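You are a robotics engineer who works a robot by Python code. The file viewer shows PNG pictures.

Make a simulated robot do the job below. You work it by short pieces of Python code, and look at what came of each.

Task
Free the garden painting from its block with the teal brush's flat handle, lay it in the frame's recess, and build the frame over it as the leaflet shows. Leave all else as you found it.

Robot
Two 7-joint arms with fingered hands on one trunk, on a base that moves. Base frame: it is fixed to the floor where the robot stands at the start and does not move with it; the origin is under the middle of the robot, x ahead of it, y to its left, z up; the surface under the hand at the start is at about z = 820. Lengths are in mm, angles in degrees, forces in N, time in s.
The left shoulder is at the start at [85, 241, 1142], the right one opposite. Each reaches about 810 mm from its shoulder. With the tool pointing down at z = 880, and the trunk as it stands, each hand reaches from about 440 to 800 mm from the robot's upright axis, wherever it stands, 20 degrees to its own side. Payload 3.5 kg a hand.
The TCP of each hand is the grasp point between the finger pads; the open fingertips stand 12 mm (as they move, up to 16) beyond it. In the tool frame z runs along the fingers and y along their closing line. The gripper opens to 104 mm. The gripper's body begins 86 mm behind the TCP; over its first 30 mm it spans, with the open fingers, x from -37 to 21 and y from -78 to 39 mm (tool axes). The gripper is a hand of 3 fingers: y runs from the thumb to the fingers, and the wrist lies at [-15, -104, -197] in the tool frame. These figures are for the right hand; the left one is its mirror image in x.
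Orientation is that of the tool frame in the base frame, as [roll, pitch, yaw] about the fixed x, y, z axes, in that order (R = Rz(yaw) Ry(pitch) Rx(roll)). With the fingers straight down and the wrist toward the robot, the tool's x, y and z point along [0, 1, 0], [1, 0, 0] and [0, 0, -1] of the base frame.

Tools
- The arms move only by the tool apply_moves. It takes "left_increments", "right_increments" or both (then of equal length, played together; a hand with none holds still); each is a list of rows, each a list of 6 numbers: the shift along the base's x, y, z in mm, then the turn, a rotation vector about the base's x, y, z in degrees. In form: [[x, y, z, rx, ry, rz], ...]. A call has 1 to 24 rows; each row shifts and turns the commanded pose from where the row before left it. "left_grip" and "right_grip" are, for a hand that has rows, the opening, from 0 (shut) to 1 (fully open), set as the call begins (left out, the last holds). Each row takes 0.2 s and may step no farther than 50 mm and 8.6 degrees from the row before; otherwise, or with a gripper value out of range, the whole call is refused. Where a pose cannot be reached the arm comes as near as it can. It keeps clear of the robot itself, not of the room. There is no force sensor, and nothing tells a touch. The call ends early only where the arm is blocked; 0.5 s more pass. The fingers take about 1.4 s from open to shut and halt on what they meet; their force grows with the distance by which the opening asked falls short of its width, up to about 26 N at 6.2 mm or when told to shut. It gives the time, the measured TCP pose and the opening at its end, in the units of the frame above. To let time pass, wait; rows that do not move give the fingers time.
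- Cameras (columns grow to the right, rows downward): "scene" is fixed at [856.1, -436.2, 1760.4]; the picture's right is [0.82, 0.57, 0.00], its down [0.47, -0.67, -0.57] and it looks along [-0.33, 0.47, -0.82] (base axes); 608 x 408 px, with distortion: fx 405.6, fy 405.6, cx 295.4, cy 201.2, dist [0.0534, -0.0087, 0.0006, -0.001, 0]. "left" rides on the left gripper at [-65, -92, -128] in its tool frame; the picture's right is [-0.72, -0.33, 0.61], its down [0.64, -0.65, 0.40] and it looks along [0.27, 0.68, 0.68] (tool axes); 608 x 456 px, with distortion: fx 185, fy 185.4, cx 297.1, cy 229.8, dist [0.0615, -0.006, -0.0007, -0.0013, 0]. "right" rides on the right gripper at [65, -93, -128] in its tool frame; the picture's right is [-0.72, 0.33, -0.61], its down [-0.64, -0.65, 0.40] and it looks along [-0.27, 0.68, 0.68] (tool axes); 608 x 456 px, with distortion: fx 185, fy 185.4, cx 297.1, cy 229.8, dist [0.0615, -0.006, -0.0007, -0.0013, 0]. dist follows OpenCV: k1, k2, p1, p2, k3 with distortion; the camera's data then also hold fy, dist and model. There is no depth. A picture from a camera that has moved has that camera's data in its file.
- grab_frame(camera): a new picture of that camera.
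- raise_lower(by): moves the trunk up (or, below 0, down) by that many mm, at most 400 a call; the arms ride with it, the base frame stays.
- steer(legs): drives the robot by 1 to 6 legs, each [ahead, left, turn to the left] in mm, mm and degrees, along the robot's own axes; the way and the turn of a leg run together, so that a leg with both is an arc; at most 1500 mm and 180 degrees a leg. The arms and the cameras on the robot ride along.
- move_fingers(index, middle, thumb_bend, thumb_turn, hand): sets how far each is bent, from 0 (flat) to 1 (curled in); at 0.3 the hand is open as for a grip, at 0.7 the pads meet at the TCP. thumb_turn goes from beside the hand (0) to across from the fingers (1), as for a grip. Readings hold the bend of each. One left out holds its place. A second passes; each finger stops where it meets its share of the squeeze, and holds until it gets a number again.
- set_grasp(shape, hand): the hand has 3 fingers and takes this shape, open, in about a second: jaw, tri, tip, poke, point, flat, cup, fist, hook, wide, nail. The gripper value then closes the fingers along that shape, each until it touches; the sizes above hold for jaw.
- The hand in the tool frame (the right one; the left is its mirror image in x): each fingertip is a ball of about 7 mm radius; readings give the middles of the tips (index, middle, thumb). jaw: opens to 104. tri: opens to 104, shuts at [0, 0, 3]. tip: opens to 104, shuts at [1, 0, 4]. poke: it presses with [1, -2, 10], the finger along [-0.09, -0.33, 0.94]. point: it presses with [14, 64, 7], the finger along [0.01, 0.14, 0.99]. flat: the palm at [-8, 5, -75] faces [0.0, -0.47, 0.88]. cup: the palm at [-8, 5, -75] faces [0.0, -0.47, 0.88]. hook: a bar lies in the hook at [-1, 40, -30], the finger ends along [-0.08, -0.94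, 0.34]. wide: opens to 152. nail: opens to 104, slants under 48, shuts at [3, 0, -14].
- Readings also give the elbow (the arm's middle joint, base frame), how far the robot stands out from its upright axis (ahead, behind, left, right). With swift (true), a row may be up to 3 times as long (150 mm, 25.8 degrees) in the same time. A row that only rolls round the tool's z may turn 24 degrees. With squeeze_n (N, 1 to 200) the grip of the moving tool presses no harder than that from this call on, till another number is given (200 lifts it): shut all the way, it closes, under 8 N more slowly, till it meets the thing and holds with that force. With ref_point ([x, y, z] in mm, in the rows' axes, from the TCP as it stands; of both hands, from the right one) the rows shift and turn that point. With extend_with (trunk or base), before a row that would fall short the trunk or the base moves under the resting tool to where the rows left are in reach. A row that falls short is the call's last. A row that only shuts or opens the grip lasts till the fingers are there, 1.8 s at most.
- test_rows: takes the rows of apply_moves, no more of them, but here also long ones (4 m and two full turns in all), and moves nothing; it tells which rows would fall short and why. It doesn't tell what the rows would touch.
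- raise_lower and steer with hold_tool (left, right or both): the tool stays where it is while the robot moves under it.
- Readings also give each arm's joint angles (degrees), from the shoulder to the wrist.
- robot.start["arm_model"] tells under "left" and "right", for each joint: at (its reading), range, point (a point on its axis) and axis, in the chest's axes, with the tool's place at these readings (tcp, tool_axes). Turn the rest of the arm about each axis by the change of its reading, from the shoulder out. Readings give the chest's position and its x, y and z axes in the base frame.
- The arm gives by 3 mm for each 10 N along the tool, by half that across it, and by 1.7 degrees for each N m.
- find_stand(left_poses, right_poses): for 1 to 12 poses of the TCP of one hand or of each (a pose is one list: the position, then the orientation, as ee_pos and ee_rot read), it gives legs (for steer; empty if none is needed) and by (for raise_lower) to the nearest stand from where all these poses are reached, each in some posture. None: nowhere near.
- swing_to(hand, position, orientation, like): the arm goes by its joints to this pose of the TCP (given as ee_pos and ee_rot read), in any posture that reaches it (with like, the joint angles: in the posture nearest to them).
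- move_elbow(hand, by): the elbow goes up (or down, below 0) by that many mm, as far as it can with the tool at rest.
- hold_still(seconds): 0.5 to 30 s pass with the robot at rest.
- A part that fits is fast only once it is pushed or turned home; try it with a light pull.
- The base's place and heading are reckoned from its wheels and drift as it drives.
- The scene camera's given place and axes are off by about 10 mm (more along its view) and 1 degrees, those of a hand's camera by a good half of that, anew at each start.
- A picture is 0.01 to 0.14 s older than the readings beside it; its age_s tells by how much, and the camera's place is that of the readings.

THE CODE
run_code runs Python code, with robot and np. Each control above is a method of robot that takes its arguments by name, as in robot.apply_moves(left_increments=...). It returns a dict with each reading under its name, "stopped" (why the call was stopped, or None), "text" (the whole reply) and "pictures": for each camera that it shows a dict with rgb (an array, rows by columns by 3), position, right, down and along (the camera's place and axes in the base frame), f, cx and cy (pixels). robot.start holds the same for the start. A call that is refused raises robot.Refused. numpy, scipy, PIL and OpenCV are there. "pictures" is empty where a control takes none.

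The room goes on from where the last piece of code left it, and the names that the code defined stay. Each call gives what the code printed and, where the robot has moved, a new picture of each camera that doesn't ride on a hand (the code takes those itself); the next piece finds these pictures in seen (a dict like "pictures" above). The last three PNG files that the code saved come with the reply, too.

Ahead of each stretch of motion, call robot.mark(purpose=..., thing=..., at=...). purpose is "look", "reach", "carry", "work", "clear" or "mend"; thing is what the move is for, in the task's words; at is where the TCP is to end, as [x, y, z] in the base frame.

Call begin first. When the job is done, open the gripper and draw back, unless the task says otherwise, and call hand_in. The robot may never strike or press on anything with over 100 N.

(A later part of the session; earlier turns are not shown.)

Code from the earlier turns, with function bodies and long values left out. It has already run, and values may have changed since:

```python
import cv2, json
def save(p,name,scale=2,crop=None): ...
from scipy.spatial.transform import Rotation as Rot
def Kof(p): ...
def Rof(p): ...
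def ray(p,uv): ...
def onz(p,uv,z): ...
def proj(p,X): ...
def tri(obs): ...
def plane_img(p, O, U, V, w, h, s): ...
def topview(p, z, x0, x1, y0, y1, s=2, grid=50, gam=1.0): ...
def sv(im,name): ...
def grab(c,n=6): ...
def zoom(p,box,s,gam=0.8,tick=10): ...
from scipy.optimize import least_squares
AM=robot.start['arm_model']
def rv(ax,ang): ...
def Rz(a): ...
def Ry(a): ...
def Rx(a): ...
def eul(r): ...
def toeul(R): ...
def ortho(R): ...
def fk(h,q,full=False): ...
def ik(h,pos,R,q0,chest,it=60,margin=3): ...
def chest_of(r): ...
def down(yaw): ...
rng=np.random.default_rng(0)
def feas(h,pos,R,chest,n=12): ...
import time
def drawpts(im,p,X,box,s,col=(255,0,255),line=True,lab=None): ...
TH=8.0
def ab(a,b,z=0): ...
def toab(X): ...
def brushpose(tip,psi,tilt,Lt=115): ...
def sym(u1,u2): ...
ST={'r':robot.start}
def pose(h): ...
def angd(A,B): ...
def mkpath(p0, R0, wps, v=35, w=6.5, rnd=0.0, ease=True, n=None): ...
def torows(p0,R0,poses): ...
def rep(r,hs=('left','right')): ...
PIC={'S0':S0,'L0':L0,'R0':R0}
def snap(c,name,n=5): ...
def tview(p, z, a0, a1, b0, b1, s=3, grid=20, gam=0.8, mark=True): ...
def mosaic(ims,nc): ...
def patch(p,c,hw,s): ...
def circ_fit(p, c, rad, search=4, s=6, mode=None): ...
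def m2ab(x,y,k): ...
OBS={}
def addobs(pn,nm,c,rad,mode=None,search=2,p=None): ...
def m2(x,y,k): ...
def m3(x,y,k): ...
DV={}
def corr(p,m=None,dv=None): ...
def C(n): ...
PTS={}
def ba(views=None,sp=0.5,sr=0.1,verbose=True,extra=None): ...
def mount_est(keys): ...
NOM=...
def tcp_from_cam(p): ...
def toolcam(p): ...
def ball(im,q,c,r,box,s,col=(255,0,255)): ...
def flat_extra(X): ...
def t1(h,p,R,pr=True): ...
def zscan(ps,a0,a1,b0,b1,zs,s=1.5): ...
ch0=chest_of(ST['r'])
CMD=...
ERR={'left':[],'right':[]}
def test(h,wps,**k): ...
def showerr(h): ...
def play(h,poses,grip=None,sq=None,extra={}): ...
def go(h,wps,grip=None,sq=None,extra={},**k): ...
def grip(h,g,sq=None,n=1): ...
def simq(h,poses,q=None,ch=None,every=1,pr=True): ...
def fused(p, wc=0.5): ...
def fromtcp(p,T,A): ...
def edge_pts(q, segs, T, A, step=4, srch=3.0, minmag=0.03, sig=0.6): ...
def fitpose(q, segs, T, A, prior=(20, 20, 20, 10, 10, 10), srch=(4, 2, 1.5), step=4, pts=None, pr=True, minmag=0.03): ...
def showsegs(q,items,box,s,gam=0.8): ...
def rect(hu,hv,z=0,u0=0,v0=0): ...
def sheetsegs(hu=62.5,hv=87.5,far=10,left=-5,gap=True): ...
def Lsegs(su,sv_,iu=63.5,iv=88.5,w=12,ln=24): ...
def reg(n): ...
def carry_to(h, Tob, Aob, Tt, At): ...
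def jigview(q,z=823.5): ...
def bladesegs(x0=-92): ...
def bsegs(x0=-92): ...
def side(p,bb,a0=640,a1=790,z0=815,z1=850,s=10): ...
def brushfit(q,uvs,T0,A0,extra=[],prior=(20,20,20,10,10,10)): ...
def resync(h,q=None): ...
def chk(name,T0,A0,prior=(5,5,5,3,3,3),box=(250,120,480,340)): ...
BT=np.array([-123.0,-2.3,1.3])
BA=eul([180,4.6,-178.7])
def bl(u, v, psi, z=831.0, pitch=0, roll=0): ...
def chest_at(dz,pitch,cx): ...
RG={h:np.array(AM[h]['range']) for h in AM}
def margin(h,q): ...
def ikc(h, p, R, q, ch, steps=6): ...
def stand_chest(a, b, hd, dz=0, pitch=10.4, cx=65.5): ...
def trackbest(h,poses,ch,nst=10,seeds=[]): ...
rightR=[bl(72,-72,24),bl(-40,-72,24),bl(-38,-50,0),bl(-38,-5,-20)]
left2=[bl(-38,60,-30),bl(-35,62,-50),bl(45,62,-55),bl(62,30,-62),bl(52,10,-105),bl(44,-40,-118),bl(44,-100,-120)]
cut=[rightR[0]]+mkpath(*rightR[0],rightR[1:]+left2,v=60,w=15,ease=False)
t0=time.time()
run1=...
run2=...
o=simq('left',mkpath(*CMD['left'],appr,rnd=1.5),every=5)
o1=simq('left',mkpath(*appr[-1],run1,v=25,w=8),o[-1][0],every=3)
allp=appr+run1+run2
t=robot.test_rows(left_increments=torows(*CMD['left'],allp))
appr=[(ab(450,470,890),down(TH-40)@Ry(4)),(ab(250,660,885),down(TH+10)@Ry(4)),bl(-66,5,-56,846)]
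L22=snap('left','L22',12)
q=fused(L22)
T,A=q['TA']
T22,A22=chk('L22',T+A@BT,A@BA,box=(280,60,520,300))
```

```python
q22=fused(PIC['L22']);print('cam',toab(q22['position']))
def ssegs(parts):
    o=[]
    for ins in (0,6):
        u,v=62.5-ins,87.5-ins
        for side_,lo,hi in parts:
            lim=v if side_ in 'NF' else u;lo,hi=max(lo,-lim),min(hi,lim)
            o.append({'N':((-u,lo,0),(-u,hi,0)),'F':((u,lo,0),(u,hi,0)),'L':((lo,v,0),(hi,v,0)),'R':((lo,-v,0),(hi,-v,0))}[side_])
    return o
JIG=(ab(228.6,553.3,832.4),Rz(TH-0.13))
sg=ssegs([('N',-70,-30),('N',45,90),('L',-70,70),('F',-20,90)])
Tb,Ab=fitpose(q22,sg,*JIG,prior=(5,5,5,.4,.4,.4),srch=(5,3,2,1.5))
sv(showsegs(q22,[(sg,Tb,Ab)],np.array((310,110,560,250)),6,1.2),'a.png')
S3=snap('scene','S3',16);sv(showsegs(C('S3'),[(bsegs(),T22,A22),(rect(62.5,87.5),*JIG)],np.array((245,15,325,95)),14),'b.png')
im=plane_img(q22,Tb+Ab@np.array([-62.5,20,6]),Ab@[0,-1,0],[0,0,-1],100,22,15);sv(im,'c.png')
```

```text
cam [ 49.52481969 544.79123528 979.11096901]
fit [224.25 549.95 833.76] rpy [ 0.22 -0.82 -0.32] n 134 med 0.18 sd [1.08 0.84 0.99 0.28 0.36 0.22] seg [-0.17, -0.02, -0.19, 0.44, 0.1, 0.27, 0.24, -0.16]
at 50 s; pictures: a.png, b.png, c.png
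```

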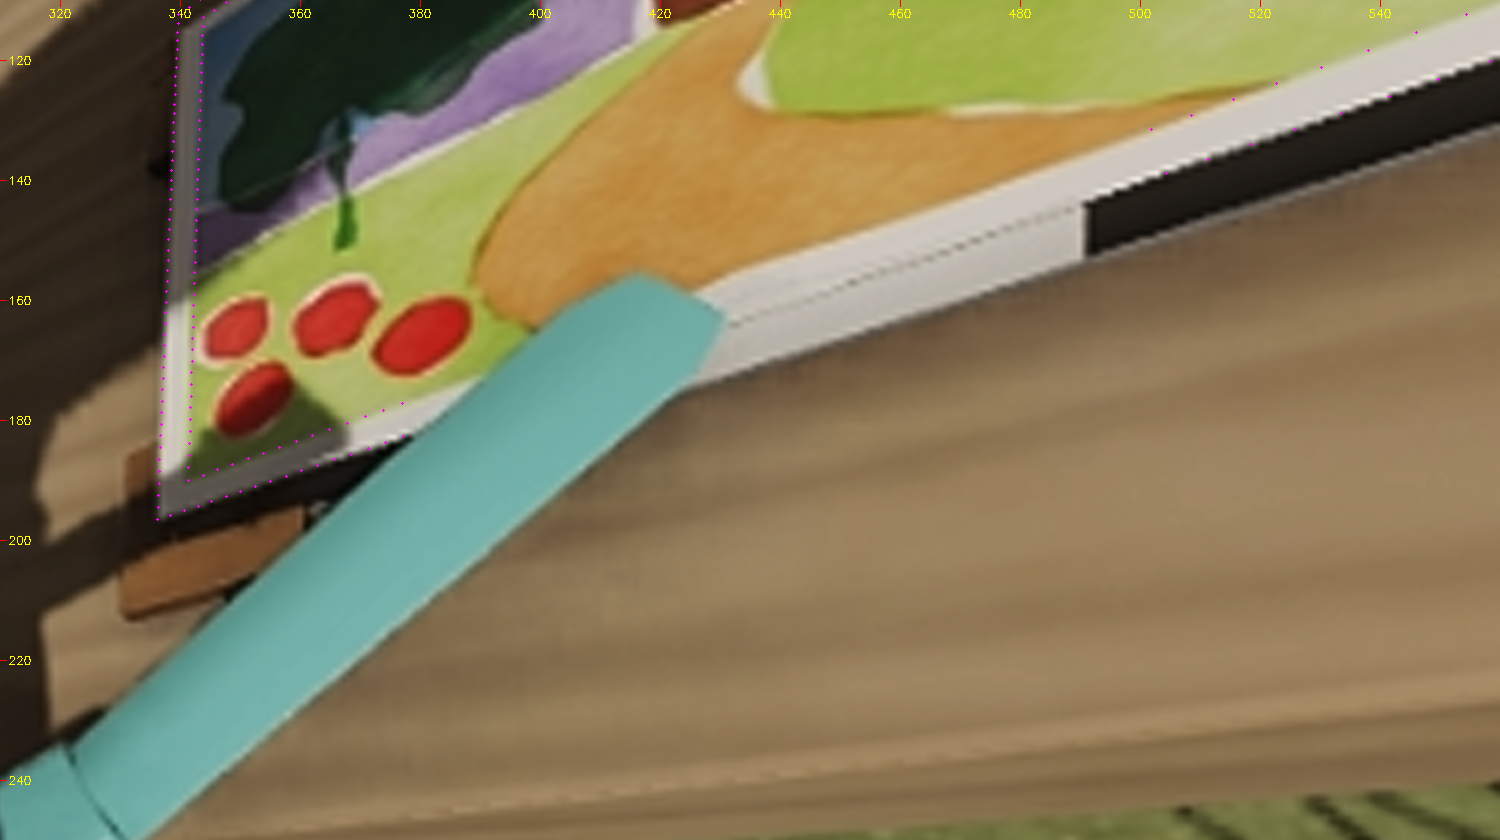

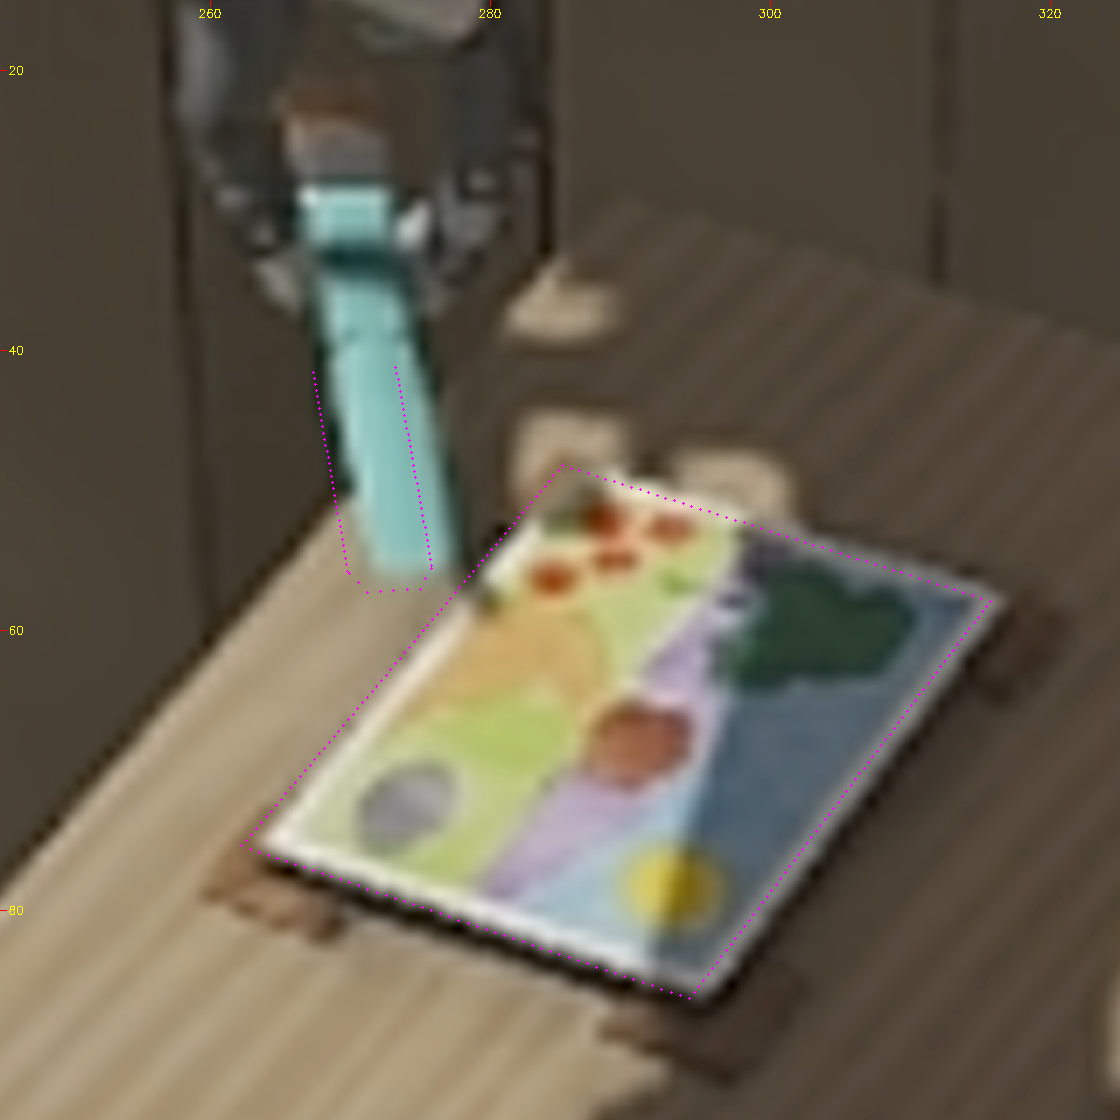

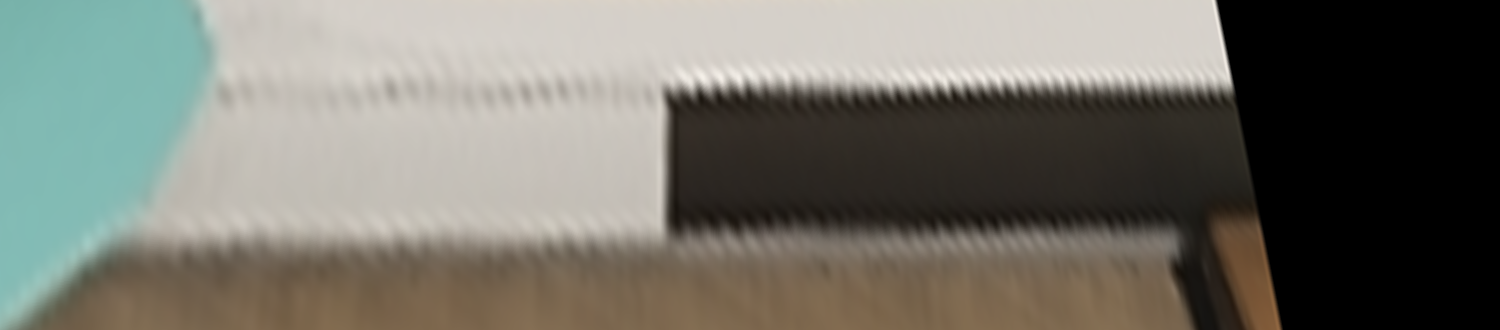

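```python
def refuse(p):
    if p['cam']=='scene' or 'TA' in p: return
    T1,A1=tcp_from_cam(p);T2,A2=p['tcp'];T=(T1+T2)/2;A=ortho(A1+A2);t,R=NOM[p['cam']]
    p['raw']=(T1,A1);p['position']=T+A@t;p['right'],p['down'],p['along']=R@A.T;p['TA']=(T,A)
dd=[]
for k,p in PIC.items():
    if p['cam']=='left' and 'TA' not in p:
        T1,A1=tcp_from_cam(p);T2,A2=p['tcp'];dd.append(np.r_[A2.T@(T1-T2),np.degrees(Rot.from_matrix(A2.T@A1).as_rotvec())])
dd=np.array(dd);print(dd.mean(0).round(2),dd.std(0).round(2))
print(np.array(ERR['left']).round(1)[:, :3].T)
RAD={'f1':(5.7,'red'),'f2':(6,'red'),'f3':(6,'red'),'f4':(6,'red'),'sun':(14,'yel')}
RAD.update({n:(3.7,None) for n in ['P1','P2','P3','P4']});RAD.update({n:(3.3,None) for n in ['N1','N2','N3','N4']});RAD.update({n:(3.8,None) for n in ['s1R','s2R','l1R','l2R','h1R','h2R']})
PTS['h1R']=ab(425,402.5,844.5)
sh0=ab(658,34.5,832.4)
for n in ['f1','f2','f3','f4','sun']: PTS['j'+n]=JIG[0]+JIG[1]@(Rz(-TH)@(PTS[n]-sh0));RAD['j'+n]=RAD[n]
CAND={}
def cands(views,names,search=3.5,useC=False):
    ims=[];lab=[]
    for v in views:
        q=C(v) if useC else fused(PIC[v])
        for n in names:
            if (v,n) in OBS: continue
            u=proj(q,PTS[n])[0]
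            if not(8<u[0]<q['rgb'].shape[1]-8 and 8<u[1]<q['rgb'].shape[0]-8): continue
            d=PTS[n]-q['position']
            if -d[2]/np.linalg.norm(d)<0.36: continue
            c,im=circ_fit(q,toab(PTS[n]),RAD[n][0],search,6,RAD[n][1]);CAND[(v,n)]=proj(q,ab(*c))[0]
            im=cv2.resize(im,(116,116));cv2.putText(im,v+' '+n,(2,11),0,0.42,(255,255,0),1);ims.append(im)
    return ims
st_=['P1','P2','P3','P4','N1','N2','N3','N4','s1R','s2R','l1R','l2R','h1R','h2R'];j_=['jf1','jf2','jf3','jf4','jsun']
ims=cands(['L0','L1','L4'],['h1R','h2R'])+cands(['L4'],['f1','f2','f3','f4','sun'])+cands(['L4','L5','L6','L7','L8','L11','L12','L13','L15','L16','L17','L21','L22'],st_)+cands(['L10','L11','L22'],j_,6)
sv(mosaic(ims,12),'a.png');print(len(ims))
```

```text
[ 0.29  0.14 -0.7  -0.03 -0.01 -0.02] [0.79 1.06 0.78 0.05 0.06 0.08]
[[-0.3 -1.2 -1.5 -1.2 -1.4 -2.4 -0.9 -0.2  0.1 -0.3 -0.   0.2 -0.4 -1.3
  -1.4  0.1  0.5 -2.4 -2.1  0.3  0.5  0.5 -2.  -2.6]
 [ 1.9 -2.6 -2.1 -1.4 -0.5  0.9  1.4 -0.1  0.7 -1.1  1.4 -0.7  0.   1.5
   1.9  1.9  0.3  0.6  0.6 -0.8 -0.5 -0.6  0.   0.1]
 [ 2.  -1.   3.2  2.8  1.4 -0.1 -1.3 -0.8  0.1  0.6 -0.9 -0.9  0.9  1.5
   1.3  0.2  0.9  7.3  6.1 -0.8 -0.6 -0.6 -0.8 -0.8]]
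68
at 50 s; pictures: a.png
```

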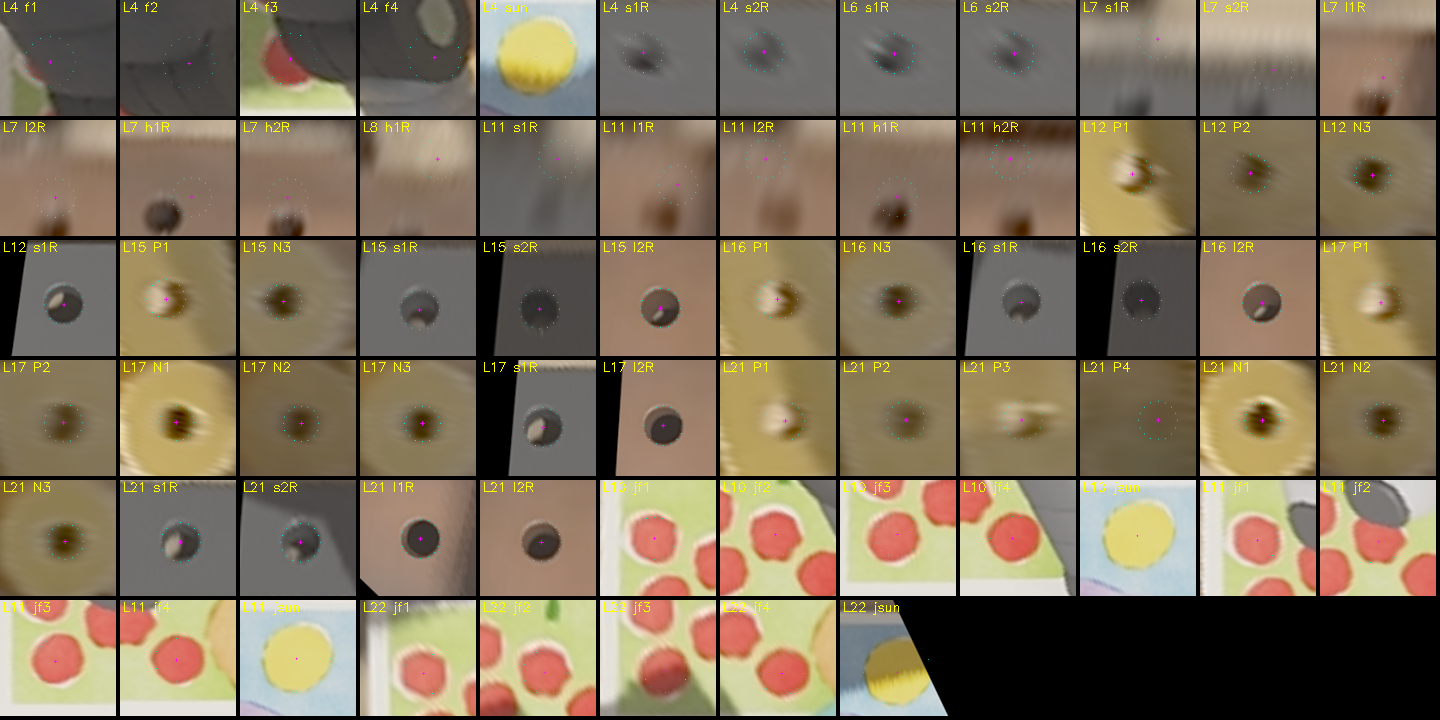

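```python
QS={'L0':[87.5,62.8,-24.6,116.1,78.4,-115.2,38.5],'L1':[72.2,66.0,-31.6,106.6,82.1,-84.0,-1.8],'L2':[67.5,56.6,-34.4,88.2,86.9,-77.9,-40.8],'L3':[75.1,39.5,-39.4,52.8,87.8,-83.1,-84.7],
'L4':[67.2,16.4,-49.2,82.1,21.9,-87.9,49.9],'L5':[62.9,16.3,-52.2,79.2,18.8,-80.7,52.3],'L6':[66.3,16.6,-49.8,82.2,21.8,-86.8,50.4],'L7':[27.9,134.3,-77.7,116.3,55.2,9.0,59.8],
'L8':[45.1,134.2,-107.0,116.1,46.6,21.1,41.0],'L9':[42.5,130.9,-108.2,112.3,45.3,27.4,44.1],'L10':[43.9,129.8,-109.3,111.6,45.8,26.8,43.0],'L11':[29.8,140.3,-91.4,117.0,38.2,30.4,53.0],
'L12':[-66.8,147.4,23.7,46.8,11.1,56.7,60.4],'L13':[-66.2,146.7,20.0,53.5,18.2,48.9,51.4],'L15':[-51.6,140.1,16.1,82.3,8.7,25.2,50.1],'L16':[-52.4,140.0,16.5,82.0,8.8,25.1,49.8],
'L17':[-66.3,146.2,21.4,49.9,9.2,59.2,73.2],'L19':[-65.3,143.9,23.7,55.2,6.6,53.3,72.5],'L21':[-55.3,141.0,19.8,64.8,4.3,52.0,75.0],'L22':[62.7,146.7,-123.4,105.3,38.5,11.9,60.3],'R0':AM['right']['at']}
chm=(np.array([65.3,0.1,1145.]),ch0[1])
for k,q in QS.items():
    p=PIC[k];p['q']=np.array(q);p['chest']=chm
    T,A=fk(p['cam'],q);T=chm[0]+chm[1]@T;A=chm[1]@A;T2,A2=fused(p)['TA']
    print(k,np.round(toab(T2-T),1),np.round(toab(np.degrees(Rot.from_matrix(A2@A.T).as_rotvec())),2))
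print(ST['r']['chest axes'])
sv(mosaic([tview(fused(PIC[k]),z,390,730,350,420,4,10,mark=True) for k,z in [('L7',844.5),('L7',835.5),('L7',832.4),('L11',844.5),('L11',835.5)]],5),'a.png')
```

```text
L0 [ 0.2 -0.2  2.4] [ 0.01 -0.16 -0.07]
L1 [ 1.3  1.1 -1.7] [ 0.07  0.02 -0.01]
L2 [ 1.5  0.6 -0.3] [0.03 0.03 0.1 ]
L3 [ 0.5 -0.2 -0.8] [ 0.03  0.07 -0.1 ]
L4 [ 0.3 -0.2  3.4] [-0.06 -0.14  0.  ]
L5 [0.  0.4 2.9] [-0.08 -0.18  0.03]
L6 [ 0.7 -0.2  2.9] [-0.02 -0.15  0.01]
L7 [0.6 0.3 0.2] [-0.06 -0.11  0.02]
L8 [-0.1  0.1  0.1] [-0.06  0.05  0.1 ]
L9 [ 0.8 -0.4  0.6] [ 0.05 -0.06 -0.  ]
L10 [ 0.5 -0.1  0. ] [-0.1   0.    0.04]
L11 [0.5 0.3 1.3] [-0.01 -0.16  0.  ]
L12 [ 0.7 -0.1  2.7] [-0.03 -0.04  0.  ]
L13 [ 1.1 -0.7  1.1] [-0.03  0.02  0.03]
L15 [0.1 0.6 2.4] [0.01 0.01 0.  ]
L16 [0.4 0.1 2.9] [ 0.08 -0.05 -0.02]
L17 [ 0.9 -0.2  0.5] [ 0.09 -0.   -0.02]
L19 [1.7 1.4 0.3] [ 0.07 -0.12  0.02]
L21 [1.2 0.2 0.6] [-0.01 -0.09 -0.04]
L22 [ 0.1 -0.3  0.4] [ 0.03 -0.01 -0.01]
R0 [0.  0.7 0.8] [ 0.02 -0.15 -0.02]
[[0.9835, 0.0, -0.1809], [0.0, 1.0, 0.0], [0.1809, 0.0, 0.9835]]
at 50 s; pictures: a.png
```

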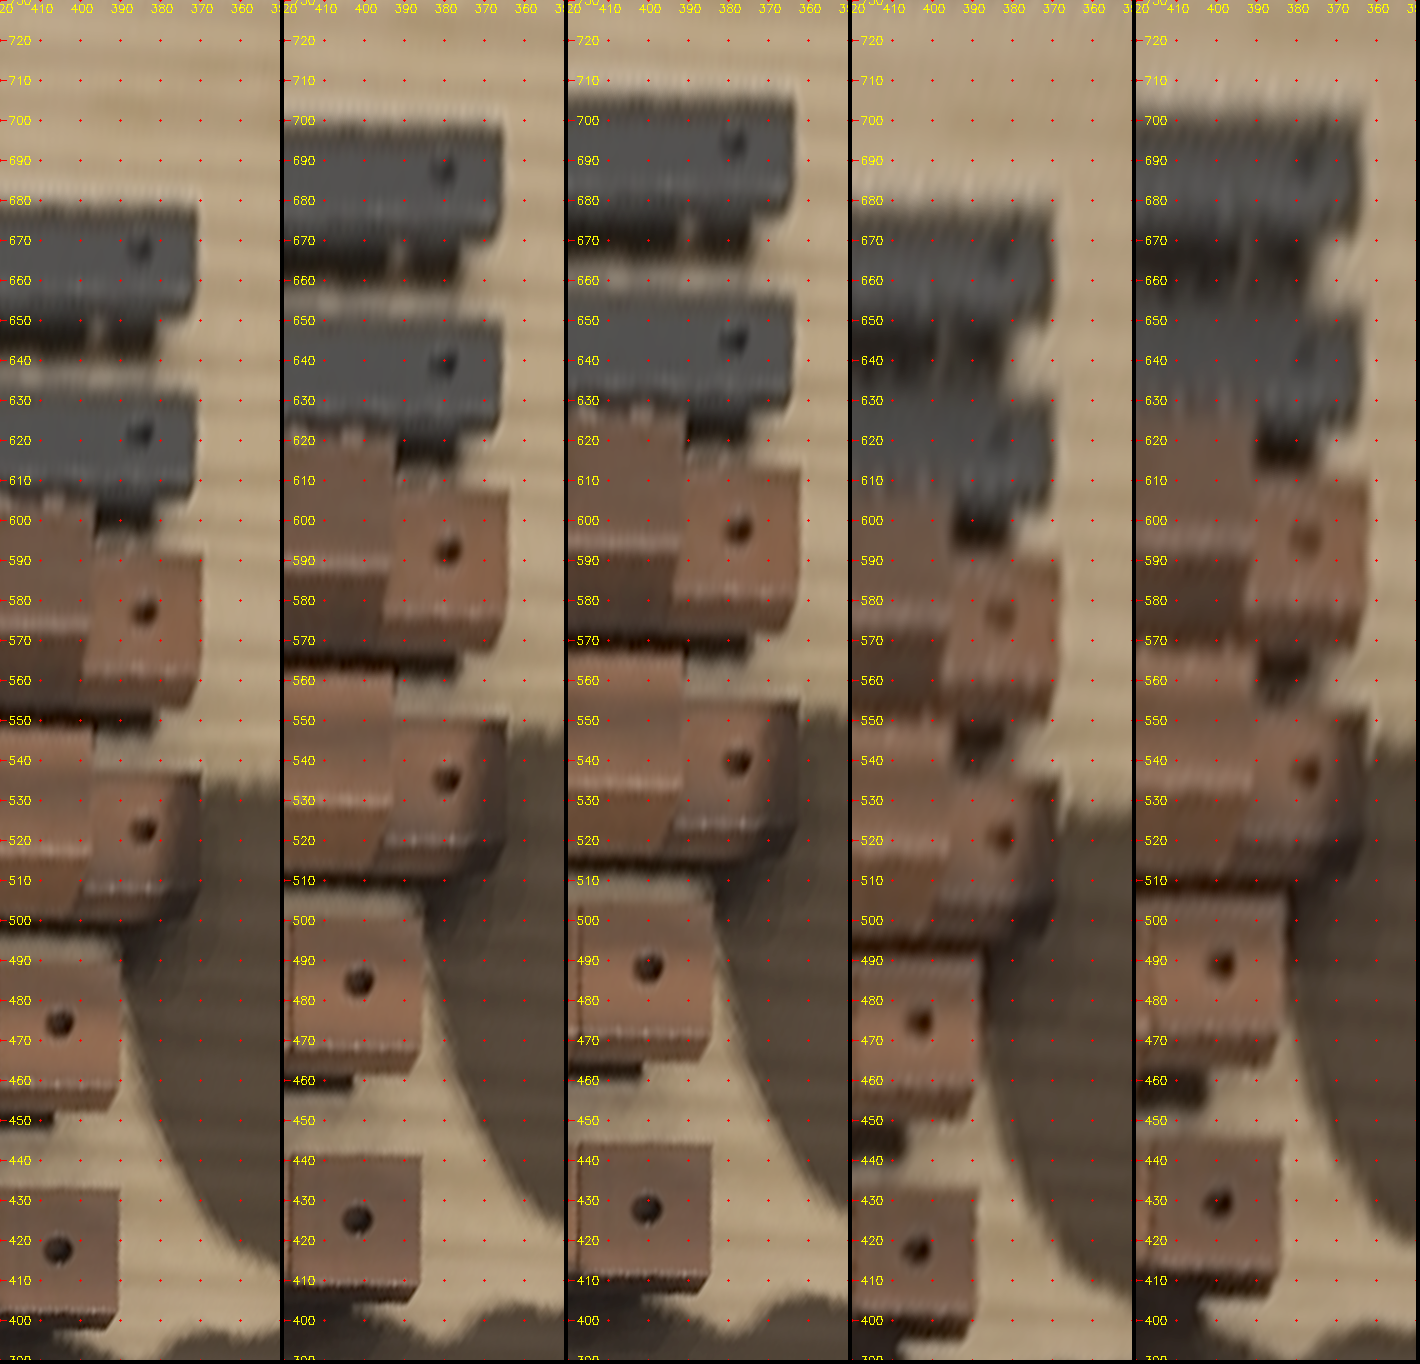

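```python
bad={('L4',n) for n in ['f1','f2','f3','f4']}|{('L11','jf2'),('L22','jsun'),('L21','P4'),('L21','P3'),('L22','jf3')}
for k,v in CAND.items():
    if k in bad or (k[0] in ('L7','L8','L11') and not k[1].startswith('j')): continue
    OBS[k]=v
ims=[]
for v,n,c in [('L7','h1R',(417.5,405.3,844.5)),('L7','h2R',(474.3,405,844.5)),('L7','l1R',(535.3,379.3,835.5)),('L7','l2R',(592.5,379,835.5)),('L7','s1R',(645,378.3,832.4)),('L7','s2R',(694.5,378.5,832.4)),
              ('L11','h1R',(417.5,403.5,844.5)),('L11','h2R',(474.5,403,844.5)),('L11','l1R',(537,377.3,835.5)),('L11','l2R',(595.5,377,835.5))]:
    ims.append(addobs(v,n,c,3.7,None,1.5,p=fused(PIC[v])))
ims.append(addobs('L0','h1R',toab(onz(C('L0'),OBS[('L0','h1R')],844.5)[0]),3.7,p=C('L0')))
# corners of the sheet in the stops, from the edge fits
for v,segs_,cs in [('L10',sheetsegs(),['NR','NL','FR']),('L11',sheetsegs(left=-40),['NR','NL','FR']),('L22',sg,['NL','FL'])]:
    q=fused(PIC[v]);T,A=fitpose(q,segs_,*JIG,srch=(6,3,2,1.5))
    for c in cs: OBS[(v,'j'+c)]=proj(q,T+A@np.array([-62.5 if c[0]=='N' else 62.5,87.5 if c[1]=='L' else -87.5,0]))[0]
q=C('S3');T,A=fitpose(q,ssegs([('N',-90,-10),('R',-70,70),('F',-90,90),('L',0,70)])[:4],JIG[0]+ab(3,0,0),JIG[1],prior=(9,9,1,.1,.1,1),srch=(2,1.5,1),step=6)
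for c in ['NR','NL','FR','FL']: OBS[('S0','j'+c)]=proj(q,T+A@np.array([-62.5 if c[0]=='N' else 62.5,87.5 if c[1]=='L' else -87.5,0]))[0]
sv(mosaic(ims,11),'a.png')
for p in PIC.values(): refuse(p)
def tcp_from_cam(p):
    t,R=NOM[p['cam']];A=ortho(Rof(p)).T@R;return p['position']-A@t,A
def fused(p):
    refuse(p);q=corr(p);return q
def flat_extra(X):
    z=np.array([X[n][2] for n in ['f1','f2','f3','f4','sun','jf1','jf2','jf3','jf4','jsun','jNR','jNL','jFR','jFL']]);n_=np.array([X[n][2] for n in ['N1','N2','N3','N4']])
    d=lambda a,b:np.linalg.norm(X[a]-X[b])
    return np.r_[(z-z.mean())/0.3,(n_-n_.mean())/0.2,(X['s1R'][2]-X['s2R'][2])/0.2,(X['l1R'][2]-X['l2R'][2])/0.2,(X['h1R'][2]-X['h2R'][2])/0.2,
       (d('jf1','jsun')-d('f1','sun'))/0.3,(d('jNR','jNL')-d('jFR','jFL'))/0.3,(d('jNR','jFR')-d('jNL','jFL'))/0.3,(d('jNR','jFL')-d('jNL','jFR'))/0.4]
DV.clear();t0=time.time();ba(sp=0.7,sr=0.08,extra=flat_extra);print(time.time()-t0)
```

```text
fit [228.71 553.32 832.91] rpy [-0.41  0.38 -0.17] n 181 med 0.12 sd [0.09 0.1  0.12 0.18 0.15 0.06] seg [-0.09, -0.16, 0.23, 0.06, -0.13, 0.33, 0.19, -0.29, -0.08, 0.28]
fit [228.83 553.8  830.74] rpy [ 0.32 -0.58 -0.07] n 166 med 0.13 sd [0.04 0.1  0.17 0.36 0.32 0.04] seg [-0.08, -0.17, 0.14, 0.03, -0.11, 0.67, 0.57, -0.5, -0.05, 0.25]
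fit [224.5  550.14 833.54] rpy [ 0.18 -0.9  -0.36] n 134 med 0.18 sd [1.27 1.01 1.16 0.35 0.43 0.29] seg [-0.2, -0.02, -0.19, 0.46, 0.12, 0.26, 0.23, -0.16]
fit [232.   556.2  832.83] rpy [ 0.44 -0.01 -0.19] n 71 med 0.05 sd [0.71 1.5  1.21 0.22 0.1  0.26] seg [0.1, -0.03, -0.02, 0.05]
left [-1.09  8.29 -4.65  0.22  0.38 -0.12] +- [0.4  0.36 0.62 0.07 0.07 0.06]
right [ 0.86  0.82  1.72 -0.08 -0.28 -0.41] +- [0.59 0.78 0.93 0.16 0.14 0.11]
scene [ 8.25 -5.41 11.58 -0.02  0.36 -0.25] +- [3.03 2.28 2.31 0.11 0.15 0.1 ]
L0 [ 0.09  0.36 -0.58  0.02  0.01  0.05] rms 0.12 max 0.32 s2R
L1 [-0.32 -0.54  0.89 -0.02 -0.01  0.03] rms 0.13 max 0.45 s1R
L10 [-0.66 -0.1  -1.36 -0.02 -0.   -0.01] rms 0.27 max 0.89 jf3
L11 [-0.12 -0.1   0.63 -0.02  0.01  0.01] rms 0.37 max 1.59 jf3
L12 [-0.26  0.67  0.45  0.01  0.01 -0.05] rms 0.05 max 0.07 N3
L15 [ 0.18 -0.35  0.52 -0.03  0.01 -0.02] rms 0.11 max 0.19 P1
L16 [-0.27  0.03 -0.32 -0.02  0.05  0.  ] rms 0.08 max 0.16 s2R
L17 [ 0.1   0.31 -0.21  0.03 -0.   -0.  ] rms 0.1 max 0.28 N1
L2 [-0.07  0.16 -0.23  0.07 -0.03 -0.07] rms 0.12 max 0.3 P3
L21 [-0.41 -0.22 -0.6   0.03 -0.   -0.01] rms 0.08 max 0.26 P1
L22 [ 0.9   0.65 -0.1  -0.01  0.04  0.02] rms 0.33 max 0.93 jFL
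L3 [-0.12 -0.01 -0.36 -0.02 -0.01  0.01] rms 0.11 max 0.26 f4
L4 [ 0.15  0.01 -0.27 -0.03 -0.01 -0.  ] rms 0.04 max 0.09 s1R
L6 [-0.07  0.05  0.11  0.01 -0.    0.01] rms 0.02 max 0.04 s2R
L7 [ 0.56 -0.42  0.66 -0.03 -0.06 -0.02] rms 0.07 max 0.13 h1R
R0 [ 0.4  -0.51  0.62 -0.02 -0.01  0.02] rms 0.16 max 0.41 N1
S0 [ 0.  0.  0.  0. -0.  0.] rms 0.12 max 0.31 N1
N1 [437.8  99.3 840.5] [0.4 0.4 0.7]
N2 [453.4  59.7 840.5] [0.4 0.4 0.7]
N3 [489.5  66.8 840.6] [0.4 0.4 0.7]
N4 [482.5 -79.8 840.7] [0.5 0.6 0.7]
P1 [477.4 108.  837.3] [0.4 0.4 0.7]
P2 [464.2  13.9 829.4] [0.4 0.5 0.7]
P3 [509.3  -3.3 838.3] [0.5 0.6 0.8]
P4 [532.4 -64.1 837.3] [0.5 0.6 0.8]
f1 [630.8 106.  832.6] [0.5 0.5 0.7]
f2 [623.2  88.3 832.6] [0.5 0.5 0.7]
f3 [613.5 102.5 832.7] [0.5 0.5 0.7]
f4 [612.9  74.4 832.7] [0.5 0.5 0.7]
h1R [423.6 402.2 841.7] [0.6 0.4 0.8]
h2R [481.5 402.6 841.7] [0.6 0.4 0.8]
jFL [290.4 639.6 833.4] [0.8 0.7 0.8]
jFR [291.2 465.2 832.4] [0.6 0.5 0.7]
jNL [164.5 638.9 832.6] [0.6 0.7 0.7]
jNR [165.8 464.4 832.7] [0.5 0.6 0.7]
jf1 [199.7 624.1 832.6] [0.6 0.7 0.7]
jf2 [192.9 606.5 832.5] [0.6 0.7 0.7]
jf3 [182.8 620.3 832.7] [0.7 0.7 0.7]
jf4 [181.7 593.2 832.7] [0.6 0.6 0.7]
jsun [265.  497.8 832.6] [0.6 0.5 0.7]
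l1R [542.1 377.6 834.4] [0.5 0.3 0.7]
l2R [600.  377.7 834.5] [0.6 0.3 0.7]
s1R [652.6 377.8 831.6] [0.6 0.4 0.7]
s2R [702.4 377.9 831.7] [0.6 0.4 0.7]
sun [695.6 -20.5 832.6] [0.6 0.5 0.7]
9.843768119812012
at 50 s; pictures: a.png
```

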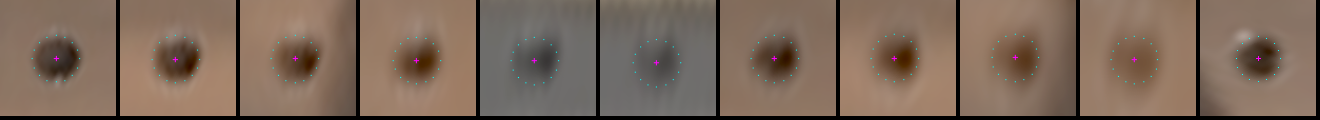

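```python
def fitmv(views,T,A,prior=(20,20,20,10,10,10),srch=(3,2,1.5),pr=True,nx=0,segf=None,x0=None):
    # views: list of (camera, segs, step, sigma px[, pts]); optional shape parameters through segf(params, i)
    T0,A0=np.array(T,float),A;x=np.zeros(6)
    def ps(x): return T0+ab(*x[:3]),Rot.from_rotvec(np.radians(ab(*x[3:]))).as_matrix()@A0
    for s in srch:
        E=[edge_pts(v[0],v[1],*ps(x),v[2],s if v[0]['cam']!='scene' else min(s,1.6)) for v in views]
        def res(x):
            T,A=ps(x);o=[((proj(v[0],e[0]@A.T+T)-e[1])*e[2]).sum(1)/v[3] for v,e in zip(views,E)]+[x/np.array(prior)]
            for v in views:
                if len(v)>4 and v[4]: o.append(np.concatenate([(proj(v[0],A@np.array(a,float)+T)[0]-b)/0.2 for a,b in v[4]]))
            return np.concatenate(o)
        so=least_squares(res,x,loss='cauchy');x=so.x
    T,A=ps(x)
    if pr:
        print('fit',np.round(toab(T),2),'rpy',np.round(toeul(Rz(-TH)@A),2).tolist(),'sd',np.round(np.sqrt(np.diag(np.linalg.inv(so.jac.T@so.jac))),2))
        for v,e in zip(views,E):
            r_=((proj(v[0],e[0]@A.T+T)-e[1])*e[2]).sum(1);print('    ',[round(float(np.median(r_[e[3]==i])),2) for i in sorted(set(e[3]))])
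    return T,A
T1_,A1_=fitmv([(fused(PIC[k]),bsegs(),2.5,.3) for k in ['L1','L2','L3','L12','L13']],ab(569,253,831),Rz(TH+180),prior=(5,5,5,.1,1,2))
T2_,A2_=fitmv([(fused(PIC[k]),bsegs(),2.5,.3) for k in ['L16','L17','L18','L19']],ab(524.5,244,831.3),Rz(TH+188.6),prior=(5,5,.5,.1,.3,2))
for k in ['L19']:
    q=fused(PIC[k]);Tn,An=fitmv([(q,bsegs(),2.5,.3)],T2_,A2_,prior=(3,3,.5,.05,.1,1));T,A=q['TA'];print(k,'in tool',np.round(A.T@(Tn-T),2),np.round(toeul(A.T@An),2))
q=C('L22');T,A=tcp_from_cam(corr(PIC['L22'],np.zeros(6),DV['L22']))
Tn,An=fitmv([(q,bsegs(),2.5,.3),(C('S3'),bsegs()[3:],4,.15)],T22+ab(2,1,1),A22,prior=(9,9,9,.7,3,3))
print('in tool',np.round(A.T@(Tn-T),2),np.round(toeul(A.T@An),2),toab(T))
JIG=(ab(228.0,552.0,832.6),Rz(TH+0.3))
sv(showsegs(C('S3'),[(bsegs(),Tn,An),(rect(62.5,87.5),*JIG)],np.array((245,15,325,95)),14),'b.png')
```

```text
fit [567.84 253.23 832.59] rpy [-0.61, 0.6, -179.45] sd [0.11 0.15 0.23 0.29 0.25 0.17]
     [-0.22, 0.07, 0.54, 0.28, 0.06]
     [-0.22, -0.57, -0.11, -0.32, -0.52]
     [-0.19, -0.14, 0.65, -0.02, 0.08]
     [0.56, 0.29, 0.5, 0.28, 0.25]
     [0.31, -0.36, -0.14, -0.22, -0.35]
fit [521.67 237.89 825.32] rpy [5.24, -0.78, -171.09] sd [0.2  0.5  0.62 0.46 0.28 0.22]
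     [0.93, 0.67, -0.74, -0.12, 0.01]
     [-1.18, -1.01, -0.24, -0.66, -0.82]
     [-0.22, -0.06, 0.47, 0.12, 0.13]
     [0.28, 0.03, 0.14, 0.15, 0.0]
fit [521.72 237.62 825.01] rpy [5.23, -0.79, -170.94] sd [0.19 0.44 0.52 0.05 0.1  0.14]
     [0.08, -0.03, 0.27, 0.06, -0.06]
L19 in tool [-127.12    5.49    5.46] [-174.64    4.9   179.43]
fit [158.55 558.39 849.7 ] rpy [-2.94, 0.2, -55.4] sd [0.44 0.11 0.54 0.49 0.39 0.4 ]
     [-0.03, -0.0, 0.34, -0.02, -0.01]
     [0.03, -0.05]
in tool [-121.66   -4.86   -3.12] [ 177.16    4.56 -179.2 ] [ 92.13961724 660.25065522 856.68622249]
at 50 s; pictures: b.png
```

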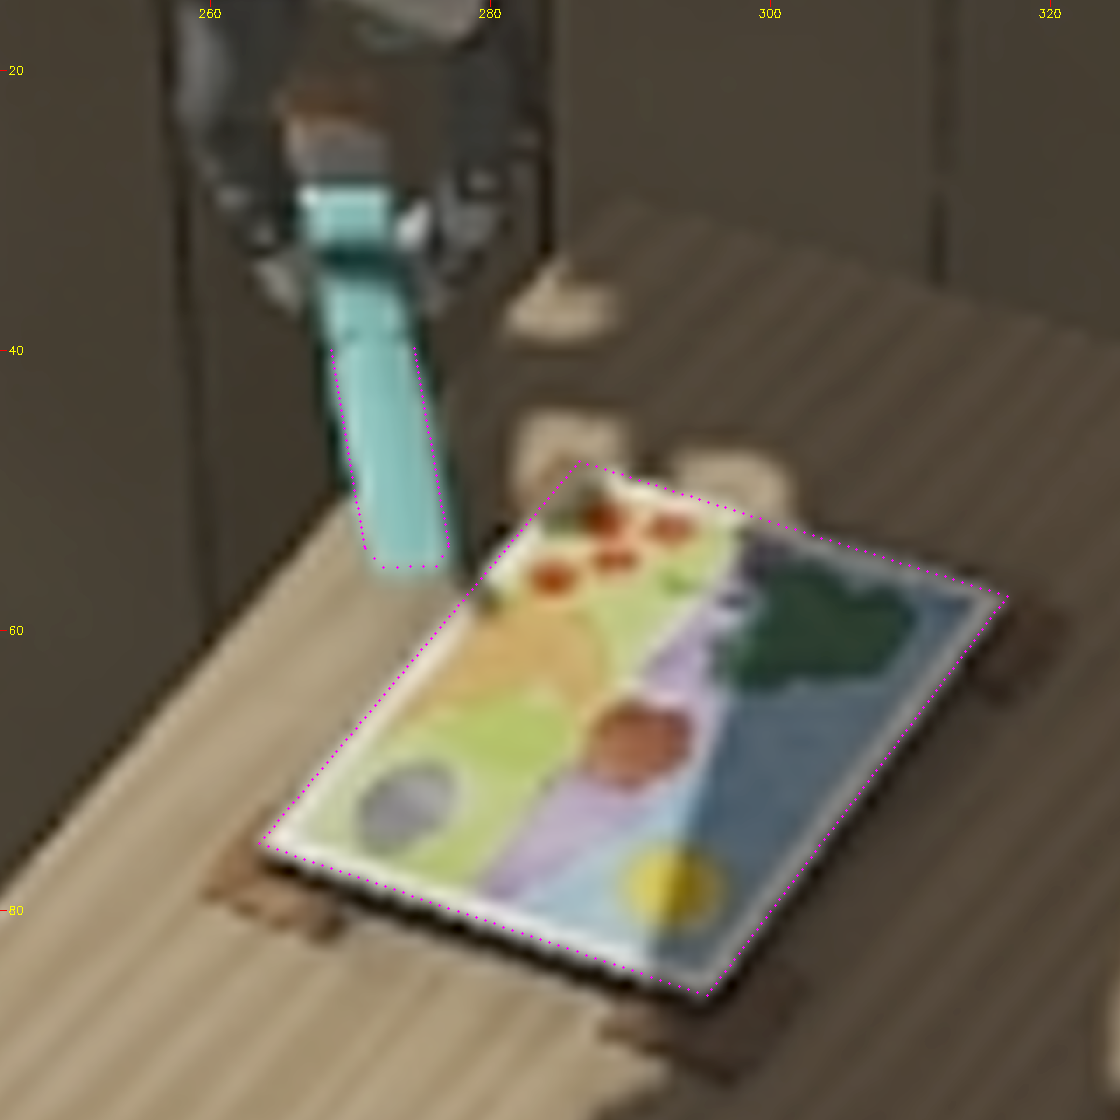

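```python
def rob(r): return np.sign(r)*np.sqrt(np.log1p(r*r))
def fitmv(views,T,A,prior=(20,20,20,10,10,10),srch=(3,2,1.5),pr=True,minmag=0.03):
    T0,A0=np.array(T,float),A;x=np.zeros(6)
    def ps(x): return T0+ab(*x[:3]),Rot.from_rotvec(np.radians(ab(*x[3:]))).as_matrix()@A0
    for s in srch:
        E=[edge_pts(v[0],v[1],*ps(x),v[2],s if v[0]['cam']!='scene' else min(s,1.6),minmag) for v in views]
        def res(x):
            T,A=ps(x);o=[rob(((proj(v[0],e[0]@A.T+T)-e[1])*e[2]).sum(1)/v[3])*0.5 for v,e in zip(views,E) if len(e[0])]+[x/np.array(prior)]
            for v in views:
                if len(v)>4 and v[4]: o.append(np.concatenate([(proj(v[0],A@np.array(a,float)+T)[0]-b)/0.25 for a,b in v[4]]))
            return np.concatenate(o)
        so=least_squares(res,x);x=so.x
    T,A=ps(x)
    if pr:
        print('fit',np.round(toab(T),2),'rpy',np.round(toeul(Rz(-TH)@A),2).tolist(),'sd',np.round(np.sqrt(np.diag(np.linalg.inv(so.jac.T@so.jac))),2))
        for v,e in zip(views,E):
            if len(e[0]): r_=((proj(v[0],e[0]@A.T+T)-e[1])*e[2]).sum(1);print('    ',[round(float(np.median(r_[e[3]==i])),2) for i in sorted(set(e[3]))])
    return T,A
q=fused(PIC['L19']);Tn,An=fitmv([(q,bsegs(),2.5,.3)],ab(524.5,244.5,832.3),Rz(TH+189),prior=(3,3,.3,.05,.1,1));T,A=q['TA'];print('L19 in tool',np.round(A.T@(Tn-T),2),np.round(toeul(A.T@An),2))
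BT=np.array([-121.8,-4.5,-2.6]);BA=eul([179.3,4.55,-179.1]);JC=np.array([228.0,552.0])
def snap(c,name,n=6):
    p=grab(c,n);p['cam']=c
    if c!='scene': p['tcp']=pose(c);p['tips']=ST['r'][c+'_fingertips'];p['q']=np.array(ST['r'][c+'_joint angles']);p['cmd']=CMD[c];refuse(p)
    p['base']=ST['r']['robot x, y, heading'];PIC[name]=p;return p
robot.mark(purpose='reach',thing='gap under the garden painting',at=bl(-73,-8,-58,833)[0].round().tolist())
w=bl(-73,-8,-58,834)
t=test('left',[w],v=6)
r=go('left',[w],v=6)
L23=snap('left','L23',12);q23=fused(L23);S4=snap('scene','S4',16)
sg=ssegs([('N',-70,-30),('N',55,90),('L',-70,70),('F',-10,90)])
Tb,Ab=fitmv([(q23,sg,4,.3)],*JIG,prior=(3,3,3,.15,.15,.2))
sv(zoom(L23,(370,115,500,205),12,1.3),'a.png')
```

```text
fit [523.88 243.47 832.32] rpy [0.0, -0.0, -170.37] sd [0.22 0.29 0.29 0.05 0.1  0.21]
     [0.12, -0.38, 0.31, -0.02, -0.02]
L19 in tool [-123.6    0.    -1.6] [-179.91    4.11  178.86]
5 every row is in reach
t 51.8 stopped None base [-1.9, -2.5, 0.1] chest [65.3, 0.2, 1145.0]
  left [1.4, 656.1, 841.0] [179.4, -4.6, 130.7] w 15.8 q [66.1, 146.8, -125.9, 105.9, 41.6, 12.0, 52.6] elb [-122.2, 424.3, 1263.0]
  ab [ 92.7 649.5 841. ] err [ 0.1  1.  -0.1] [-0.04  0.18 -0.24]
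fit [226.78 552.51 832.29] rpy [0.01, -0.04, 0.3] sd [0.64 0.46 0.54 0.12 0.13 0.12]
     [0.03, 0.0, -0.21, 0.15, -0.01, 0.01, 0.24, -0.3]
at 52 s; pictures: scene, a.png
```

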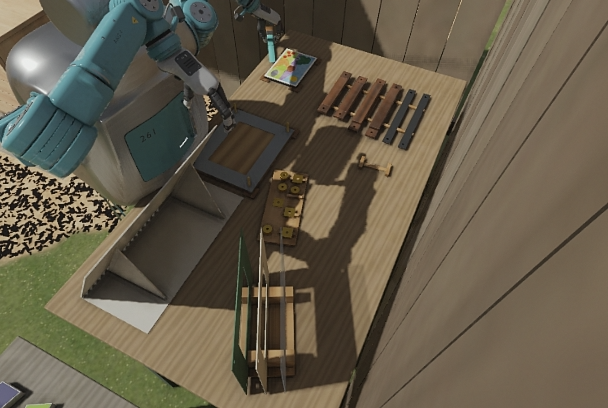

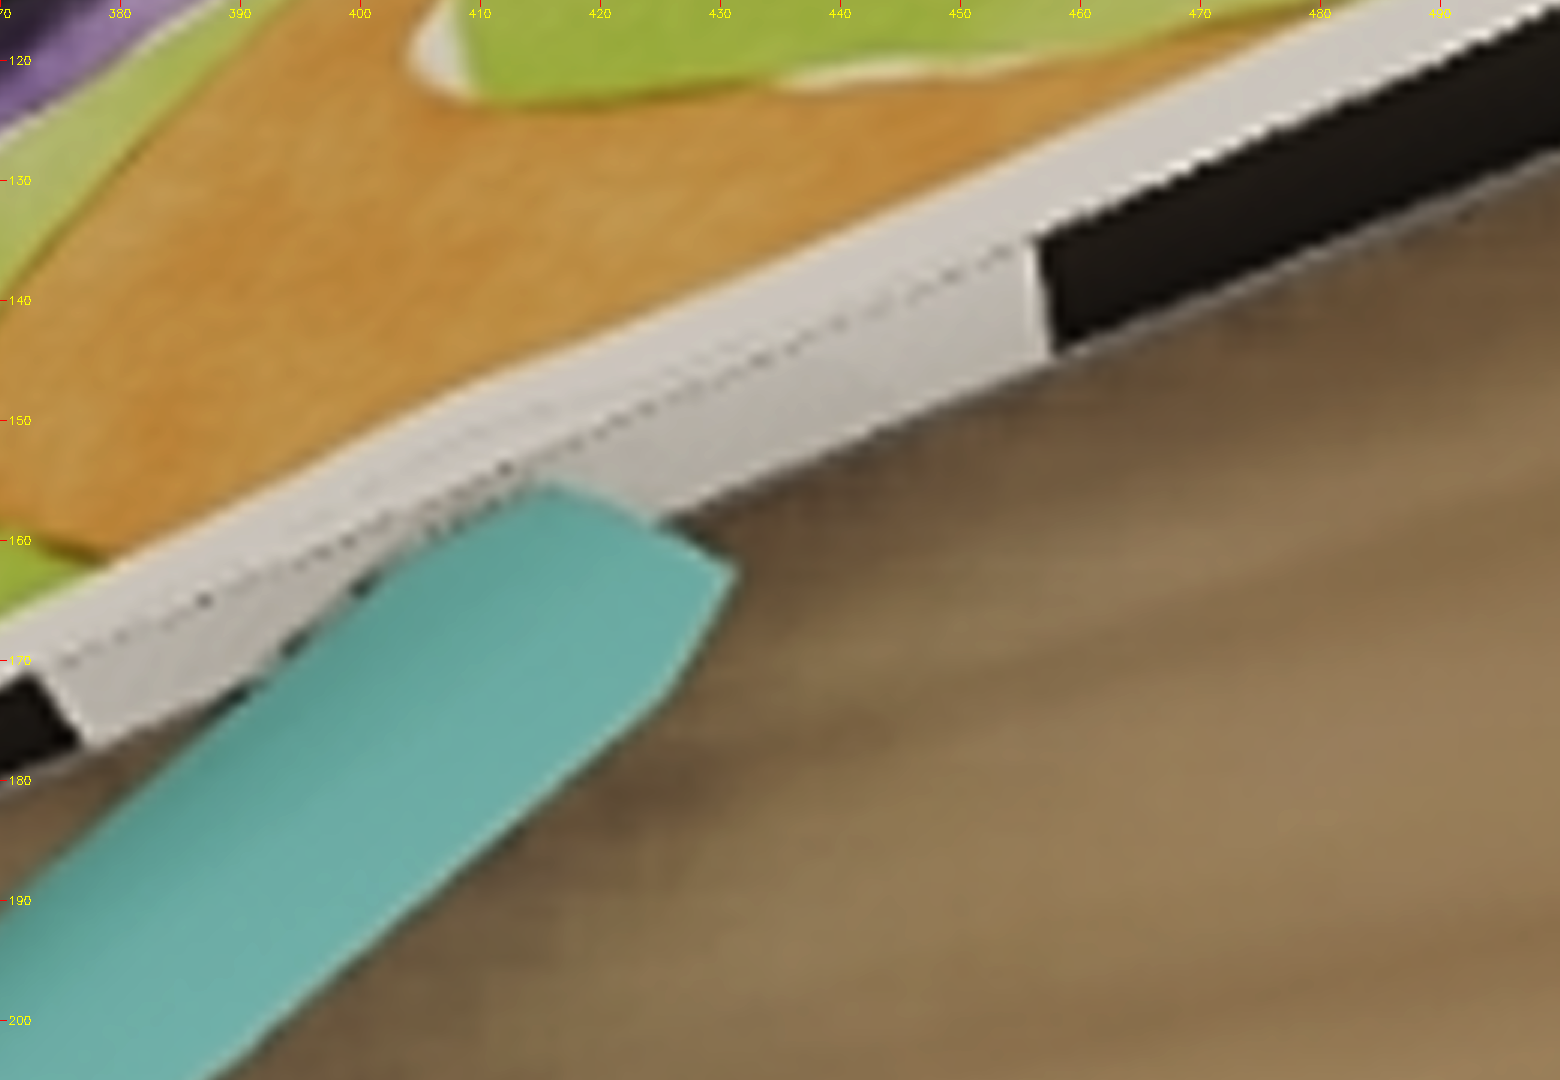

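```python
def regcam(q,Tob,Aob,Tt,At):
    # move the camera so that an object fitted at (Tob,Aob) stands at its known pose (Tt,At)
    D=At@Aob.T;o=dict(q);o['position']=Tt+D@(q['position']-Tob);o['right'],o['down'],o['along']=Rof(q)@D.T
    if 'TA' in q: o['TA']=(Tt+D@(q['TA'][0]-Tob),D@q['TA'][1])
    return o
qr=regcam(q23,Tb,Ab,*JIG);T,A=qr['TA'];print(toab(T))
qs=C('S4');Ts,As=fitmv([(qs,ssegs([('N',-90,-20),('R',-70,70),('F',-90,90),('L',0,70)])[:4],5,.15)],*JIG,prior=(3,3,.01,.01,.01,.01),srch=(1.5,1));qs=regcam(qs,Ts,As,*JIG)
Tn,An=fitmv([(qr,bsegs(),2.5,.3),(qs,bsegs()[3:],4,.15)],T+A@BT,A@BA,prior=(9,9,9,.7,3,3))
print('tip in block',np.round((Tn-JIG[0])@JIG[1],2),'in tool',np.round(A.T@(Tn-T),2),np.round(toeul(A.T@An),2))
im=plane_img(qr,JIG[0]+JIG[1]@np.array([-62.5,40,10]),JIG[1]@[0,-1,0],[0,0,-1],80,24,18).astype(float)
im=np.ascontiguousarray(np.clip((im-150)*3.5,0,255).astype(np.uint8))
for z in range(-12,10,2): cv2.putText(im,str(z),(2,(10-z)*18+4),0,.4,(255,0,0));cv2.line(im,(25,(10-z)*18),(35,(10-z)*18),(255,0,0))
for v in range(-35,40,5): cv2.putText(im,str(v),((40-v)*18-8,12),0,.4,(255,0,0))
sv(im,'a.png');sv(showsegs(qs,[(bsegs(),Tn,An),(rect(62.5,87.5),*JIG)],np.array((245,15,325,95)),14),'b.png')
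```

```text
[ 93.92929836 648.52519505 841.25972736]
fit [227.99 551.95 832.6 ] rpy [0.0, -0.0, 0.3] sd [0.19 0.31 0.01 0.01 0.01 0.01]
     [0.02, -0.04, -0.01, 0.17]
fit [156.28 543.57 833.78] rpy [-2.4, 1.08, -57.32] sd [0.57 0.22 0.68 0.53 0.67 0.49]
     [0.27, -0.76, 0.26, 0.03, -0.04]
     [0.1, -0.22]
tip in block [-71.76  -8.06   1.18] in tool [-122.21   -4.29   -2.38] [ 177.04    3.53 -179.98]
at 52 s; pictures: a.png, b.png
```

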